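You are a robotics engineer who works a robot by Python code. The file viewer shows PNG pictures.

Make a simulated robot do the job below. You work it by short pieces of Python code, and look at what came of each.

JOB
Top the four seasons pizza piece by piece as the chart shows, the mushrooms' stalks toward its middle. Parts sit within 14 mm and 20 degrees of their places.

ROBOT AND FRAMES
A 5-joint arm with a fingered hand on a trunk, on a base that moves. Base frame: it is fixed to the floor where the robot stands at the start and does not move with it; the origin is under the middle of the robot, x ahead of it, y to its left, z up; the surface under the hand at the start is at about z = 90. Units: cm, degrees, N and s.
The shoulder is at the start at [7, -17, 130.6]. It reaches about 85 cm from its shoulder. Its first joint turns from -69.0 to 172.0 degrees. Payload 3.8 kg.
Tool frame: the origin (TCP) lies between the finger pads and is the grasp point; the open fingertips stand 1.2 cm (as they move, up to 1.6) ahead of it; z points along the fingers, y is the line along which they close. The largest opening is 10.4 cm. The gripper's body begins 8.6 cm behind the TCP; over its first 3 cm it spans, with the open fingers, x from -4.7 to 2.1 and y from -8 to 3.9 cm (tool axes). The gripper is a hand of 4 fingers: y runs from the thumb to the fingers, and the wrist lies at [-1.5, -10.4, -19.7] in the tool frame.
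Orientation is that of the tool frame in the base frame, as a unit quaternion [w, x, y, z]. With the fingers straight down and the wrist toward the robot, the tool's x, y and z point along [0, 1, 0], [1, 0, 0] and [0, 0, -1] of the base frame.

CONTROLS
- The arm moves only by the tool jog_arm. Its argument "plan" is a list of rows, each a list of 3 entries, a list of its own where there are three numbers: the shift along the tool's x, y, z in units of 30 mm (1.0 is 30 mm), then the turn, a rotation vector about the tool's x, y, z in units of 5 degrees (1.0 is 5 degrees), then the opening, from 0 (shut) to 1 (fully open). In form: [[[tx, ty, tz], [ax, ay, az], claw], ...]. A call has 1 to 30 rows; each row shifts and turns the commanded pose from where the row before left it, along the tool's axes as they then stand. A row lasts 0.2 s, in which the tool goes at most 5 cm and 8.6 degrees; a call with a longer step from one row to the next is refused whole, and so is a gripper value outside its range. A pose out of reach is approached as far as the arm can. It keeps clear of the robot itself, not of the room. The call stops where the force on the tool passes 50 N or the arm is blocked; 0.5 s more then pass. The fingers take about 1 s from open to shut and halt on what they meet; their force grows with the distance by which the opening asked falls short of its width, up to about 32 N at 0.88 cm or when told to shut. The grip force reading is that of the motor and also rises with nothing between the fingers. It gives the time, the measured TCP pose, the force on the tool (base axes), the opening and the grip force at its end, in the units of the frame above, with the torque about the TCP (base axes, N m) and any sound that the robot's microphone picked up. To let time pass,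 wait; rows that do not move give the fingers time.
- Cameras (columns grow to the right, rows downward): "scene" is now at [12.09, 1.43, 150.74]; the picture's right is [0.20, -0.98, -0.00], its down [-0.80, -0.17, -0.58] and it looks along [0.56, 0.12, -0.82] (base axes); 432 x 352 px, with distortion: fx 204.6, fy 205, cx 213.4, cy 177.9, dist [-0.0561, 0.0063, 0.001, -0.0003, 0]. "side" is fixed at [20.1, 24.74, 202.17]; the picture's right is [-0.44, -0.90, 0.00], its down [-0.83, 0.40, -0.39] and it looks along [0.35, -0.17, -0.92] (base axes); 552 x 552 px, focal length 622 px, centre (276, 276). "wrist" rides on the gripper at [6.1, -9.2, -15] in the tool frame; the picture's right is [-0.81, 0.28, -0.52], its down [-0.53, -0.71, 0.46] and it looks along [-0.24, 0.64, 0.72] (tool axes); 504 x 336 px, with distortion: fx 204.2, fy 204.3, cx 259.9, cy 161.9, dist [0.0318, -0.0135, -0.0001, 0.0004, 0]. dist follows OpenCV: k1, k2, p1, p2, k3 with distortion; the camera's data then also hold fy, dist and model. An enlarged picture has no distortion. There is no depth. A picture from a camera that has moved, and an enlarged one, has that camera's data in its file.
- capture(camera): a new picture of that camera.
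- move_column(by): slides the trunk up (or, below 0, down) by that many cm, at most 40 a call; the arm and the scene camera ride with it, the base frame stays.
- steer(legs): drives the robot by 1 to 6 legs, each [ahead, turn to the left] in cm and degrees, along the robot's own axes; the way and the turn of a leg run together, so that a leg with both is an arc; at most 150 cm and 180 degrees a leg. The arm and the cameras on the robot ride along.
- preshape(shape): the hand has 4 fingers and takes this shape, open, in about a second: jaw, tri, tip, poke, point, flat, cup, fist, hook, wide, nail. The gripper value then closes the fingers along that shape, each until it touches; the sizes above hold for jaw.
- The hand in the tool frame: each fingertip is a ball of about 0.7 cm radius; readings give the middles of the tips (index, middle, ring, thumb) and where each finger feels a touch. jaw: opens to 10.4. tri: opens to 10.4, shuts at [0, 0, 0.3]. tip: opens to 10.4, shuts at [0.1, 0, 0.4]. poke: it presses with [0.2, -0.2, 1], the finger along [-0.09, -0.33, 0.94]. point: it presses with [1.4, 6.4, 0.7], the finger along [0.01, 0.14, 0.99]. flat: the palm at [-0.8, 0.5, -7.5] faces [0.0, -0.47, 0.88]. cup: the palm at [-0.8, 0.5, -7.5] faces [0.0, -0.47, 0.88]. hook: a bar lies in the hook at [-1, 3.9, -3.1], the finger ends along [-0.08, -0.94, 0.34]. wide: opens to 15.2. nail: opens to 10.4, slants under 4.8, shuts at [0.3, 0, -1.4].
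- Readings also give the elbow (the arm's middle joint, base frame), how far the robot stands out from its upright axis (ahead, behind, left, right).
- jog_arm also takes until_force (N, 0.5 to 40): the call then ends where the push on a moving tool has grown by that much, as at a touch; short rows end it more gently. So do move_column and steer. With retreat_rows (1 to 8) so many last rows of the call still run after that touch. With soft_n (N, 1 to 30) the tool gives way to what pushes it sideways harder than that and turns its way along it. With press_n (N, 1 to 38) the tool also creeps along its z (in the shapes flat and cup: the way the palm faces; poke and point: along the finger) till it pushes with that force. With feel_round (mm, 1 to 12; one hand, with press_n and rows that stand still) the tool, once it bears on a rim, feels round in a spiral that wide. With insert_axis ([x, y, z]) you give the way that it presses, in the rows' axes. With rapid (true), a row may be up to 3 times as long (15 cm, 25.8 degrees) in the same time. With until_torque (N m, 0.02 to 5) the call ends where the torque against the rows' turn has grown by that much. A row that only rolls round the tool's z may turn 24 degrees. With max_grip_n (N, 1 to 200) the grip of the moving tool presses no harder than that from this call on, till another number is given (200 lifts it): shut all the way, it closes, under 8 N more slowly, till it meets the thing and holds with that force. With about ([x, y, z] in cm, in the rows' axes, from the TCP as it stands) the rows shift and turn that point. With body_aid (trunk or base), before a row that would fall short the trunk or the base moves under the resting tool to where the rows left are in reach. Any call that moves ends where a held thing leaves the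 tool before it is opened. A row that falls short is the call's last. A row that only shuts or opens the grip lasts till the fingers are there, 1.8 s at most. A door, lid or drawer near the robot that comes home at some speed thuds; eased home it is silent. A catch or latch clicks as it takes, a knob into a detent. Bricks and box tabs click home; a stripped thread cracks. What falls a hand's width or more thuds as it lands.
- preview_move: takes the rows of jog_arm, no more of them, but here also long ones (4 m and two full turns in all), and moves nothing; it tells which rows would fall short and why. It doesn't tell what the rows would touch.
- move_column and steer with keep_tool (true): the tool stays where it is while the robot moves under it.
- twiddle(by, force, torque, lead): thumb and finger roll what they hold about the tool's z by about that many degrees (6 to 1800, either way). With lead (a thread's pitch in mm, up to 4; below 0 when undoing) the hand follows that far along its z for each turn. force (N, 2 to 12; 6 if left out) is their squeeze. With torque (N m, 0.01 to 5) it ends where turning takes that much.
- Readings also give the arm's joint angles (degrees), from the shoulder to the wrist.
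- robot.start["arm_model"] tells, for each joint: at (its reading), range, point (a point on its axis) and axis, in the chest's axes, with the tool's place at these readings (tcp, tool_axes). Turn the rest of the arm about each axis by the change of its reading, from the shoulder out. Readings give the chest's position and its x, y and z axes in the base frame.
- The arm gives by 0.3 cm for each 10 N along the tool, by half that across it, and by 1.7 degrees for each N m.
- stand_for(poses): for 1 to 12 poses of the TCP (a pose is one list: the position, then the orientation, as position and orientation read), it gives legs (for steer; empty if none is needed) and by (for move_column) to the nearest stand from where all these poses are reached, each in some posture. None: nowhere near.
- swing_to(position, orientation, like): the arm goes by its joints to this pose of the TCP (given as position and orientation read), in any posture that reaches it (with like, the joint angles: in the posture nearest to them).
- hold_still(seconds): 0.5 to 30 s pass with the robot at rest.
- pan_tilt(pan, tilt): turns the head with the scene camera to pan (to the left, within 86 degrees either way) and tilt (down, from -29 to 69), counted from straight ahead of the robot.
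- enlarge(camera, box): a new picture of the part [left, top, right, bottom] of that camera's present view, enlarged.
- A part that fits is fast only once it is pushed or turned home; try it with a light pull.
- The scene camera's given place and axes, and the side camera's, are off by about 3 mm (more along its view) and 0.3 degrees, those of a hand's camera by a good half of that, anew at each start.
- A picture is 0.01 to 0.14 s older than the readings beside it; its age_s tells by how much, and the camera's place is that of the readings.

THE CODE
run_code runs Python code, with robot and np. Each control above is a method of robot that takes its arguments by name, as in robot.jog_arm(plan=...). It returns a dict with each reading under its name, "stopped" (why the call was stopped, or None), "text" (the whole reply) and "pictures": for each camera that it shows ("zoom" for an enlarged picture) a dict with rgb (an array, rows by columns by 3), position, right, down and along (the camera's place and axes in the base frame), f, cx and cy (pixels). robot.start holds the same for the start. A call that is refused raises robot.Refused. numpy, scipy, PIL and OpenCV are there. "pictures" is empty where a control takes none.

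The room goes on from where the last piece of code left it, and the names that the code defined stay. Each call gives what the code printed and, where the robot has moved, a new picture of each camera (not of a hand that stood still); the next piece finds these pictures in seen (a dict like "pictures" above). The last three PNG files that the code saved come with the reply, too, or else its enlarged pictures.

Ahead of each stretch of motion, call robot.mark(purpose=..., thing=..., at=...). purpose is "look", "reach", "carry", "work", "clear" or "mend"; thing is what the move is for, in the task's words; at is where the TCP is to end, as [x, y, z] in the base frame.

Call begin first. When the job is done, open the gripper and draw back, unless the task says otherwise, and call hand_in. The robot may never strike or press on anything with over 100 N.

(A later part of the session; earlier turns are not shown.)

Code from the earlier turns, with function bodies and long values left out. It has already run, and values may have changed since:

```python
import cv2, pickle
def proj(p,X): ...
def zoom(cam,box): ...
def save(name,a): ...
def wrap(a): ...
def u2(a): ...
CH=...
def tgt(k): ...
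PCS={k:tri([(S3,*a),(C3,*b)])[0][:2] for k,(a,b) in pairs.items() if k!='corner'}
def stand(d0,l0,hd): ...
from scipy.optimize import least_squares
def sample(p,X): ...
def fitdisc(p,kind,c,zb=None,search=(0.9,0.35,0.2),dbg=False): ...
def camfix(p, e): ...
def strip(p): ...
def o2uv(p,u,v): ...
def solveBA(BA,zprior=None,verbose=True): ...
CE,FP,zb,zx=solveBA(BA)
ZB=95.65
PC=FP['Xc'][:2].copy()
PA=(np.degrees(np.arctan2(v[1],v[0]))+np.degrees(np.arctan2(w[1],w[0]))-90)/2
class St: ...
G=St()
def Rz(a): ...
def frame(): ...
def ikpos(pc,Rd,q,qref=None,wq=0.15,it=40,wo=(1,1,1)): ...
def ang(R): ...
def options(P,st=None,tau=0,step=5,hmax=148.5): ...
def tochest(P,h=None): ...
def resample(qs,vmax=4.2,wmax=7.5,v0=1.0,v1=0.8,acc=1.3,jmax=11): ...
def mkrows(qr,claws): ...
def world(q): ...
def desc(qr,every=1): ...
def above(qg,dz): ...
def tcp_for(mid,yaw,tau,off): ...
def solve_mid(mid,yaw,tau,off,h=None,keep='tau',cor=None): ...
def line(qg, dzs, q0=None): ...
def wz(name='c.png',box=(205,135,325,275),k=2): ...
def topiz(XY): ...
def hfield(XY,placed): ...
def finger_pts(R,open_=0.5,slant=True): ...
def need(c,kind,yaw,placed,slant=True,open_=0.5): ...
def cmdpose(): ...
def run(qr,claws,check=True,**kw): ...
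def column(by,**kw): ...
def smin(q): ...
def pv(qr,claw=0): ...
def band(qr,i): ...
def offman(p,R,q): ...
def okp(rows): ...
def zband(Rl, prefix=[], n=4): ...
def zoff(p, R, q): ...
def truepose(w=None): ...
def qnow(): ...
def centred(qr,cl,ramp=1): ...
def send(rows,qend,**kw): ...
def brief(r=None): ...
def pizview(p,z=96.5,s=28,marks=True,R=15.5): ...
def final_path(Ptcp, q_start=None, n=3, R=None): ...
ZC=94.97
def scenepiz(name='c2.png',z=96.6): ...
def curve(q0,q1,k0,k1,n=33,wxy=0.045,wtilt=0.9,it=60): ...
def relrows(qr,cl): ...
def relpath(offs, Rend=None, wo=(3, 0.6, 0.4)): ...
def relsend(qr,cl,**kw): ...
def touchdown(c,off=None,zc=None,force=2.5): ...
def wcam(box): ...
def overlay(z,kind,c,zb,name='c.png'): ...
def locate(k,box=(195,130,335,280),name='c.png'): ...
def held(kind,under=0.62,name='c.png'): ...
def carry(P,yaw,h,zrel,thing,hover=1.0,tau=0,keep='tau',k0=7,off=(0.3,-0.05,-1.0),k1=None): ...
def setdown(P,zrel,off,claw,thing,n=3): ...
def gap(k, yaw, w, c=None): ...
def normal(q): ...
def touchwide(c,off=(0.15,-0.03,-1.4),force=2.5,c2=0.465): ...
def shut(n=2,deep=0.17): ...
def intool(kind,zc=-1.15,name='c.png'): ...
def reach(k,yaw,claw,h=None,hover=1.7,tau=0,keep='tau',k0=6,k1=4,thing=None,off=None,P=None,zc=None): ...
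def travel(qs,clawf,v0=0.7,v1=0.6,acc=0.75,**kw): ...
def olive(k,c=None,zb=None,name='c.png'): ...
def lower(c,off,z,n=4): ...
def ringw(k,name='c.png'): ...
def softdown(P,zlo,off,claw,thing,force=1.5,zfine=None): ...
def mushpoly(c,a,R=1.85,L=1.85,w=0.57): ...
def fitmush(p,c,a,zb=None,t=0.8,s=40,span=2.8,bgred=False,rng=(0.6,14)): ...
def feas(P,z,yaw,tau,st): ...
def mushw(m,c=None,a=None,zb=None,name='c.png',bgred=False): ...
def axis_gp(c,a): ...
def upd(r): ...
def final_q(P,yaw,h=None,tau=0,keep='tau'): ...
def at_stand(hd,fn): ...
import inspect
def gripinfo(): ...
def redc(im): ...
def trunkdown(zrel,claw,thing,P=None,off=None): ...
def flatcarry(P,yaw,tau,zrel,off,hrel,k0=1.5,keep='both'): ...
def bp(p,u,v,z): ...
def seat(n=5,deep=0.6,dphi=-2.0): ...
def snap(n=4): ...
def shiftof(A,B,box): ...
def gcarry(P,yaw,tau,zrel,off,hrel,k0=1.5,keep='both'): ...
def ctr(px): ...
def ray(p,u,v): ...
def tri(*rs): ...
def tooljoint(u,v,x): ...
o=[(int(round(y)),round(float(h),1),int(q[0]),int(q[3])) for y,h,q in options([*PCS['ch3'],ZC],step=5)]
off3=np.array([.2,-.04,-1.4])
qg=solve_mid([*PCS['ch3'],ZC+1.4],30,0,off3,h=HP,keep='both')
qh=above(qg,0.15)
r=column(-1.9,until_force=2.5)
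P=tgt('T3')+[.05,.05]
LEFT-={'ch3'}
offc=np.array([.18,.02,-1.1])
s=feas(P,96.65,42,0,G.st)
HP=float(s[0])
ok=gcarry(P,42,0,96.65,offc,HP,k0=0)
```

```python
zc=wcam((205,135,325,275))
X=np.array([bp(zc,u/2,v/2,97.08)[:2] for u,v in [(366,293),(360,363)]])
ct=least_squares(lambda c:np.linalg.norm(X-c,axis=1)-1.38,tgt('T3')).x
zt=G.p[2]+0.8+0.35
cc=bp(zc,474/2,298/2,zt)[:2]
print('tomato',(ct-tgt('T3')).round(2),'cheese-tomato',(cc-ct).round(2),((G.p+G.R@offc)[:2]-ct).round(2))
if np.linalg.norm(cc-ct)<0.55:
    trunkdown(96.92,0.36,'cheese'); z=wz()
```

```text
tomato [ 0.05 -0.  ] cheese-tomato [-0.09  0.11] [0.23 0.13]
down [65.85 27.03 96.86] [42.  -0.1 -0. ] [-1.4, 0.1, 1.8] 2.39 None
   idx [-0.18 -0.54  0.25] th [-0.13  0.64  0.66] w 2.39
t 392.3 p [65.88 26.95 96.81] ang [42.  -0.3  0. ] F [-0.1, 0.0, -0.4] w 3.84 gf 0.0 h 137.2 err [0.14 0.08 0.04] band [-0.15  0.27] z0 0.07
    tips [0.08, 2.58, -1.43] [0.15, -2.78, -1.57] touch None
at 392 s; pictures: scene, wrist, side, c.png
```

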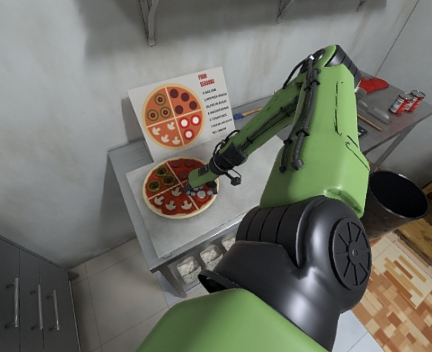

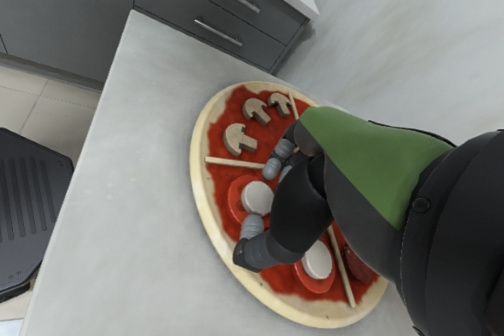

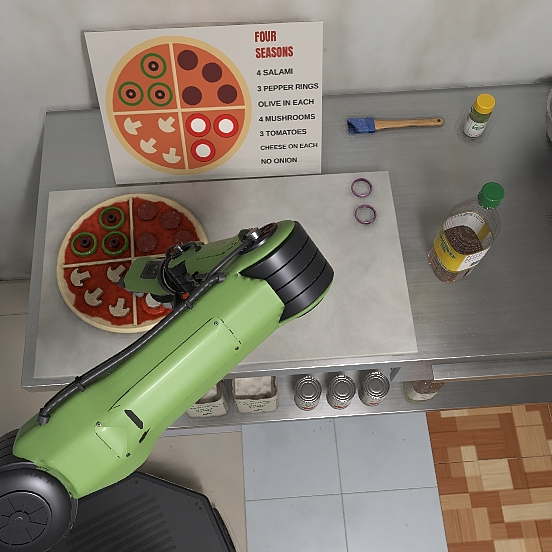

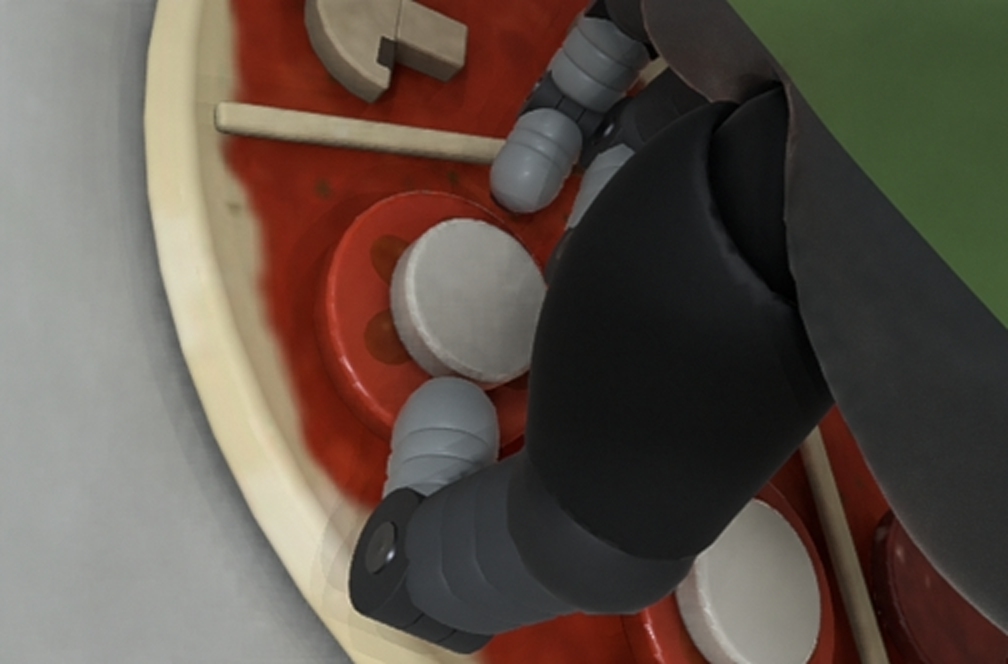

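```python
E=np.array([59.0,7.0,107.0])
robot.mark(purpose='clear',thing='cheese',at=[float(x) for x in E])
column(10.0)
o=[(round(float(y),1),round(float(h),1),q) for y,h,q in options([E[0],E[1],E[2]-12],step=5)]
y,h,q=min([x for x in o if x[2][3]>0],key=lambda x:abs(x[1]+12-G.h)); print(y,h+12,q.round(0))
qe=final_q(E,y,None,0,'both'); print(qe.round(0),world(qe)[0].round(1),ang(world(qe)[1]))
r=travel(curve(qnow(),qe,0,0),lambda s:min(1.0,0.36+0.8*s)); G.claw=1.0; brief()
p=scenepiz(z=96.9)
ps=robot.capture(camera='side')['pictures']['side']
zs=camfix(zoom('side',(48,180,218,350)),CE['side']); save('c.png',pizview(zs,96.9,s=24))
save('c3.png',cv2.resize(zoom('side',(80,15,330,190))['rgb'],None,fx=1.5,fy=1.5))
```

```text
60.5 147.5 [-63. 100.  65.  57.  47.]
[-63. 100.  65.  57.  50.] [ 59.   7. 107.] [58.1  1.4 -0.2]
   path {'tilt': 2.5, 'len': 22.0, 'D': 21.1, 'dmax': 53.7, 'zmax': 107.0}
t 396.9 p [ 59.     7.03 106.83] ang [58.   1.4 -0.4] F [-0.5, -0.1, 0.7] w 10.41 gf 0.0 h 147.2 err [-0.01  0.03 -0.16] band [-0.39  0.09] z0 0.19
    tips [-0.08, 5.83, 0.26] [-0.03, -5.98, 0.2] touch None
at 397 s; pictures: scene, wrist, side, c2.png, c.png, c3.png
```

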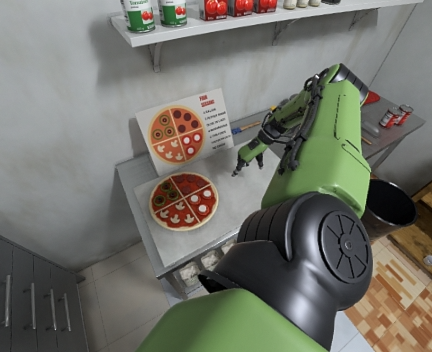

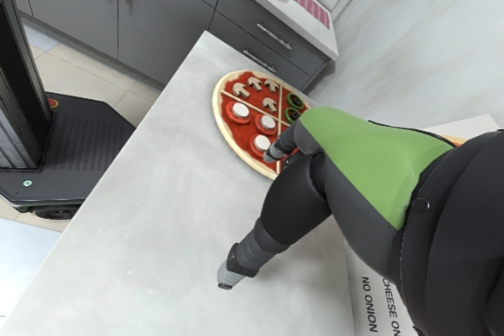

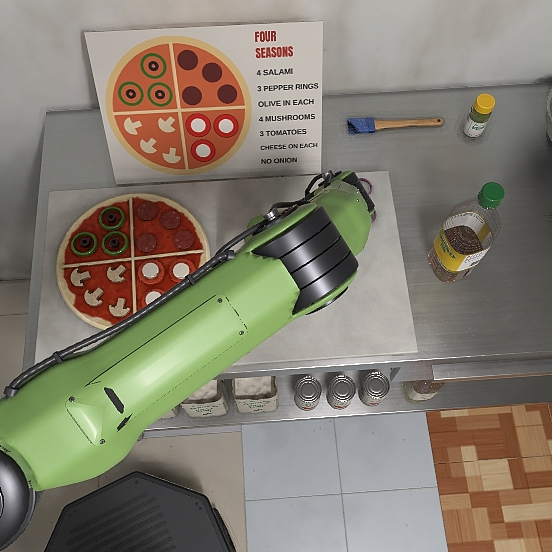

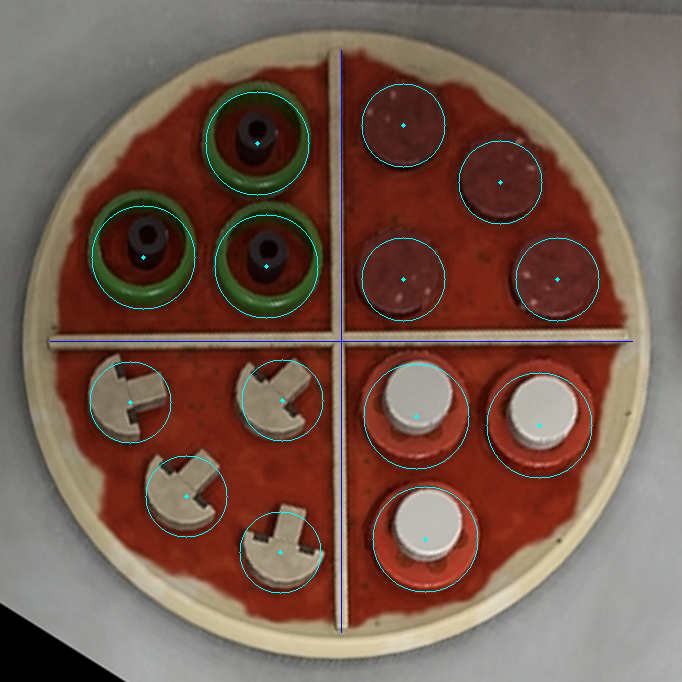

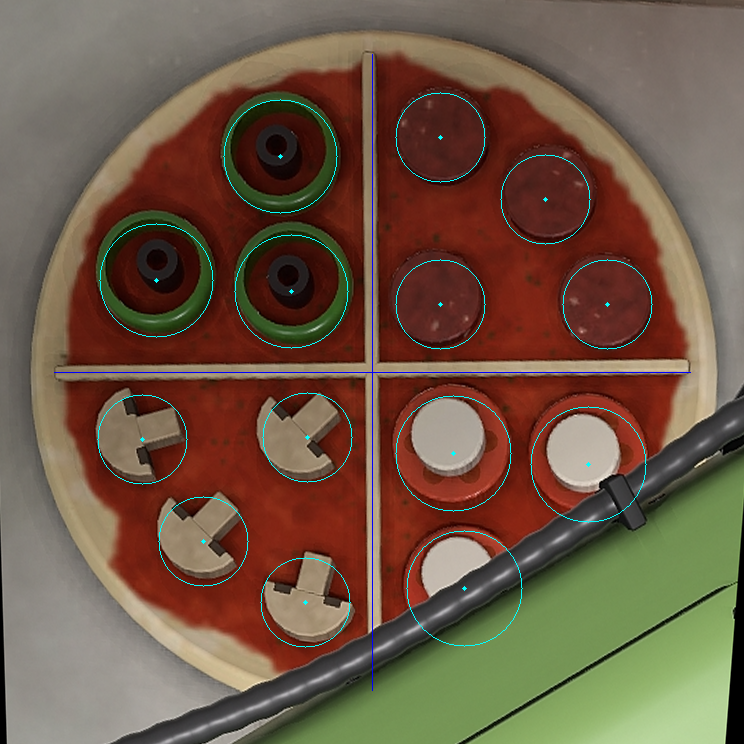

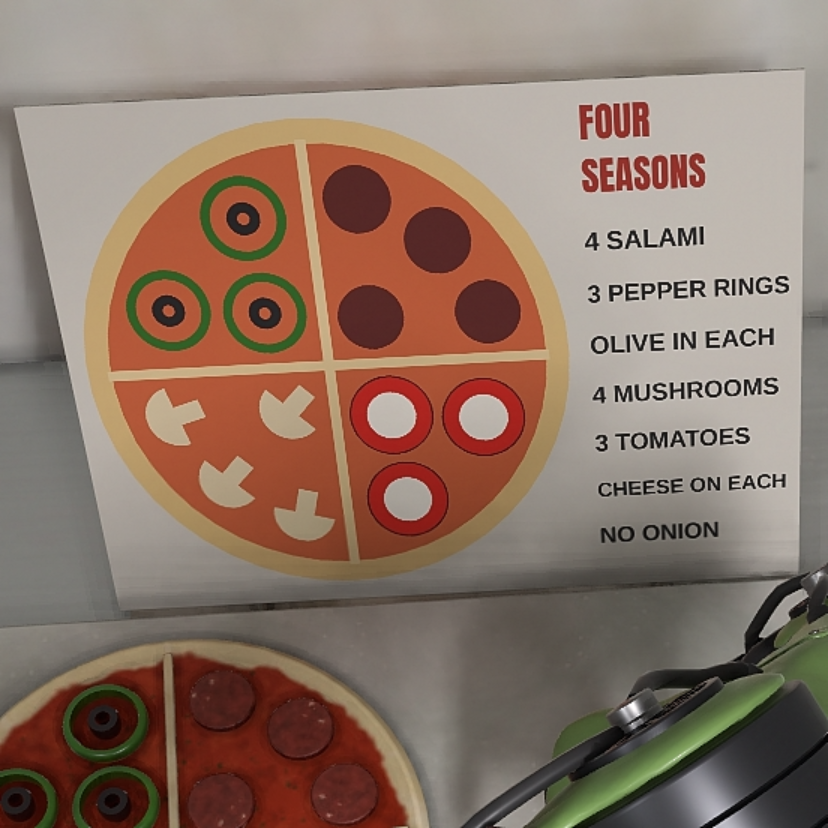

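```python
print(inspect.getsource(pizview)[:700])
S=24; W=372
def pix2w(u,v,ztop,cam=zs,z0=96.9,s=S,c=W):
    X=np.r_[PC+(c-v)/s*u2(PA)+(u-c)/s*u2(PA-90),z0]; d=X-cam['position']; return (cam['position']+d*(ztop-cam['position'][2])/d[2])[:2]
cen=pix2w(370,368,96.72); print('pizza middle off',(cen-PC).round(2))
items=[('salami',441,134,96.88),('salami',549,189,96.88),('salami',437,296,96.88),('salami',608,296,96.88),
('ring',280,148,97.1),('ring',155,270,97.1),('ring',293,280,97.1),('olive',277,144,97.7),('olive',157,259,97.7),('olive',288,275,97.7),
('tomato',452,441,97.08),('tomato',589,449,97.08),('cheese',447,433,97.78),('cheese',583,449,97.78)]
for n,u,v,zt in items:
    X=pix2w(u,v,zt); k=min(CH,key=lambda k:np.linalg.norm(tgt(k)-X)); print(n,k,'mm',round(10*np.linalg.norm(X-tgt(k))))
for n,u,v,zt in [('tomato',427,532,97.08),('cheese',428,520,97.78)]:
    X=pix2w(u,v,zt,p,96.9,22,341); print(n,'T3 mm',round(10*np.linalg.norm(X-tgt('T3'))))
for k,(a,b) in {'M-left':((145,432),(180,424)),'M-inner':((300,434),(329,402)),'M-diag':((203,531),(229,500)),'M-low':((311,590),(319,554))}.items():
    a=np.array(a,float); b=np.array(b,float); d=b-a; m=np.array([370,368])-a
    print(k,'stalk off the middle by deg',round(float(wrap(np.degrees(np.arctan2(d[1],d[0])-np.arctan2(m[1],m[0]))))))
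pz=robot.capture(camera='scene')['pictures']['scene']; uv=proj(pz,[*PCS['on1'],ZB])[0]
save('c.png',zoom('scene',list(np.r_[uv-[60,45],uv+[70,55]]))['rgb'])
```

```text
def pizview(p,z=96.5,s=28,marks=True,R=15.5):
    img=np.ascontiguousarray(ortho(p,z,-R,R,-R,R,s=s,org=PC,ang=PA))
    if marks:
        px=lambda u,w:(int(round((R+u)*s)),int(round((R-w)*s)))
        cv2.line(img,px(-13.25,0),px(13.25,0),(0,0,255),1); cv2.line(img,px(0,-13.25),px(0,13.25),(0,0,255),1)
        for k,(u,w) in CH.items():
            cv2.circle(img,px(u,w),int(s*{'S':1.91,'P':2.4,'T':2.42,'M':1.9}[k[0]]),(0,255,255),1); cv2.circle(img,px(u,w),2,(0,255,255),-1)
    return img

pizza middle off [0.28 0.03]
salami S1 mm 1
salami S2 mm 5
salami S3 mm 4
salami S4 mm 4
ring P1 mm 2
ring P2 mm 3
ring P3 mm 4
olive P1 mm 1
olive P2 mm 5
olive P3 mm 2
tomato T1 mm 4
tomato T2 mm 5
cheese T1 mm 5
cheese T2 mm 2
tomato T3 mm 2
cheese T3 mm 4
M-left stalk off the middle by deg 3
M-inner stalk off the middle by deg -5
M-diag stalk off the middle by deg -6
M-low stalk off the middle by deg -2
at 397 s; pictures: c.png
```

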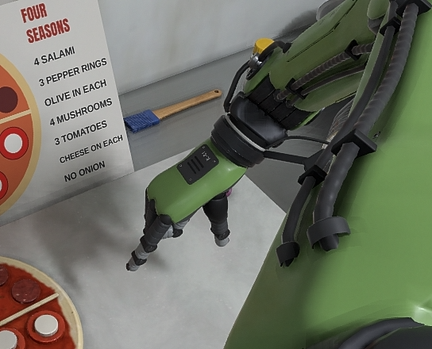

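Request:
hand_in()

```text
Handed in.
```

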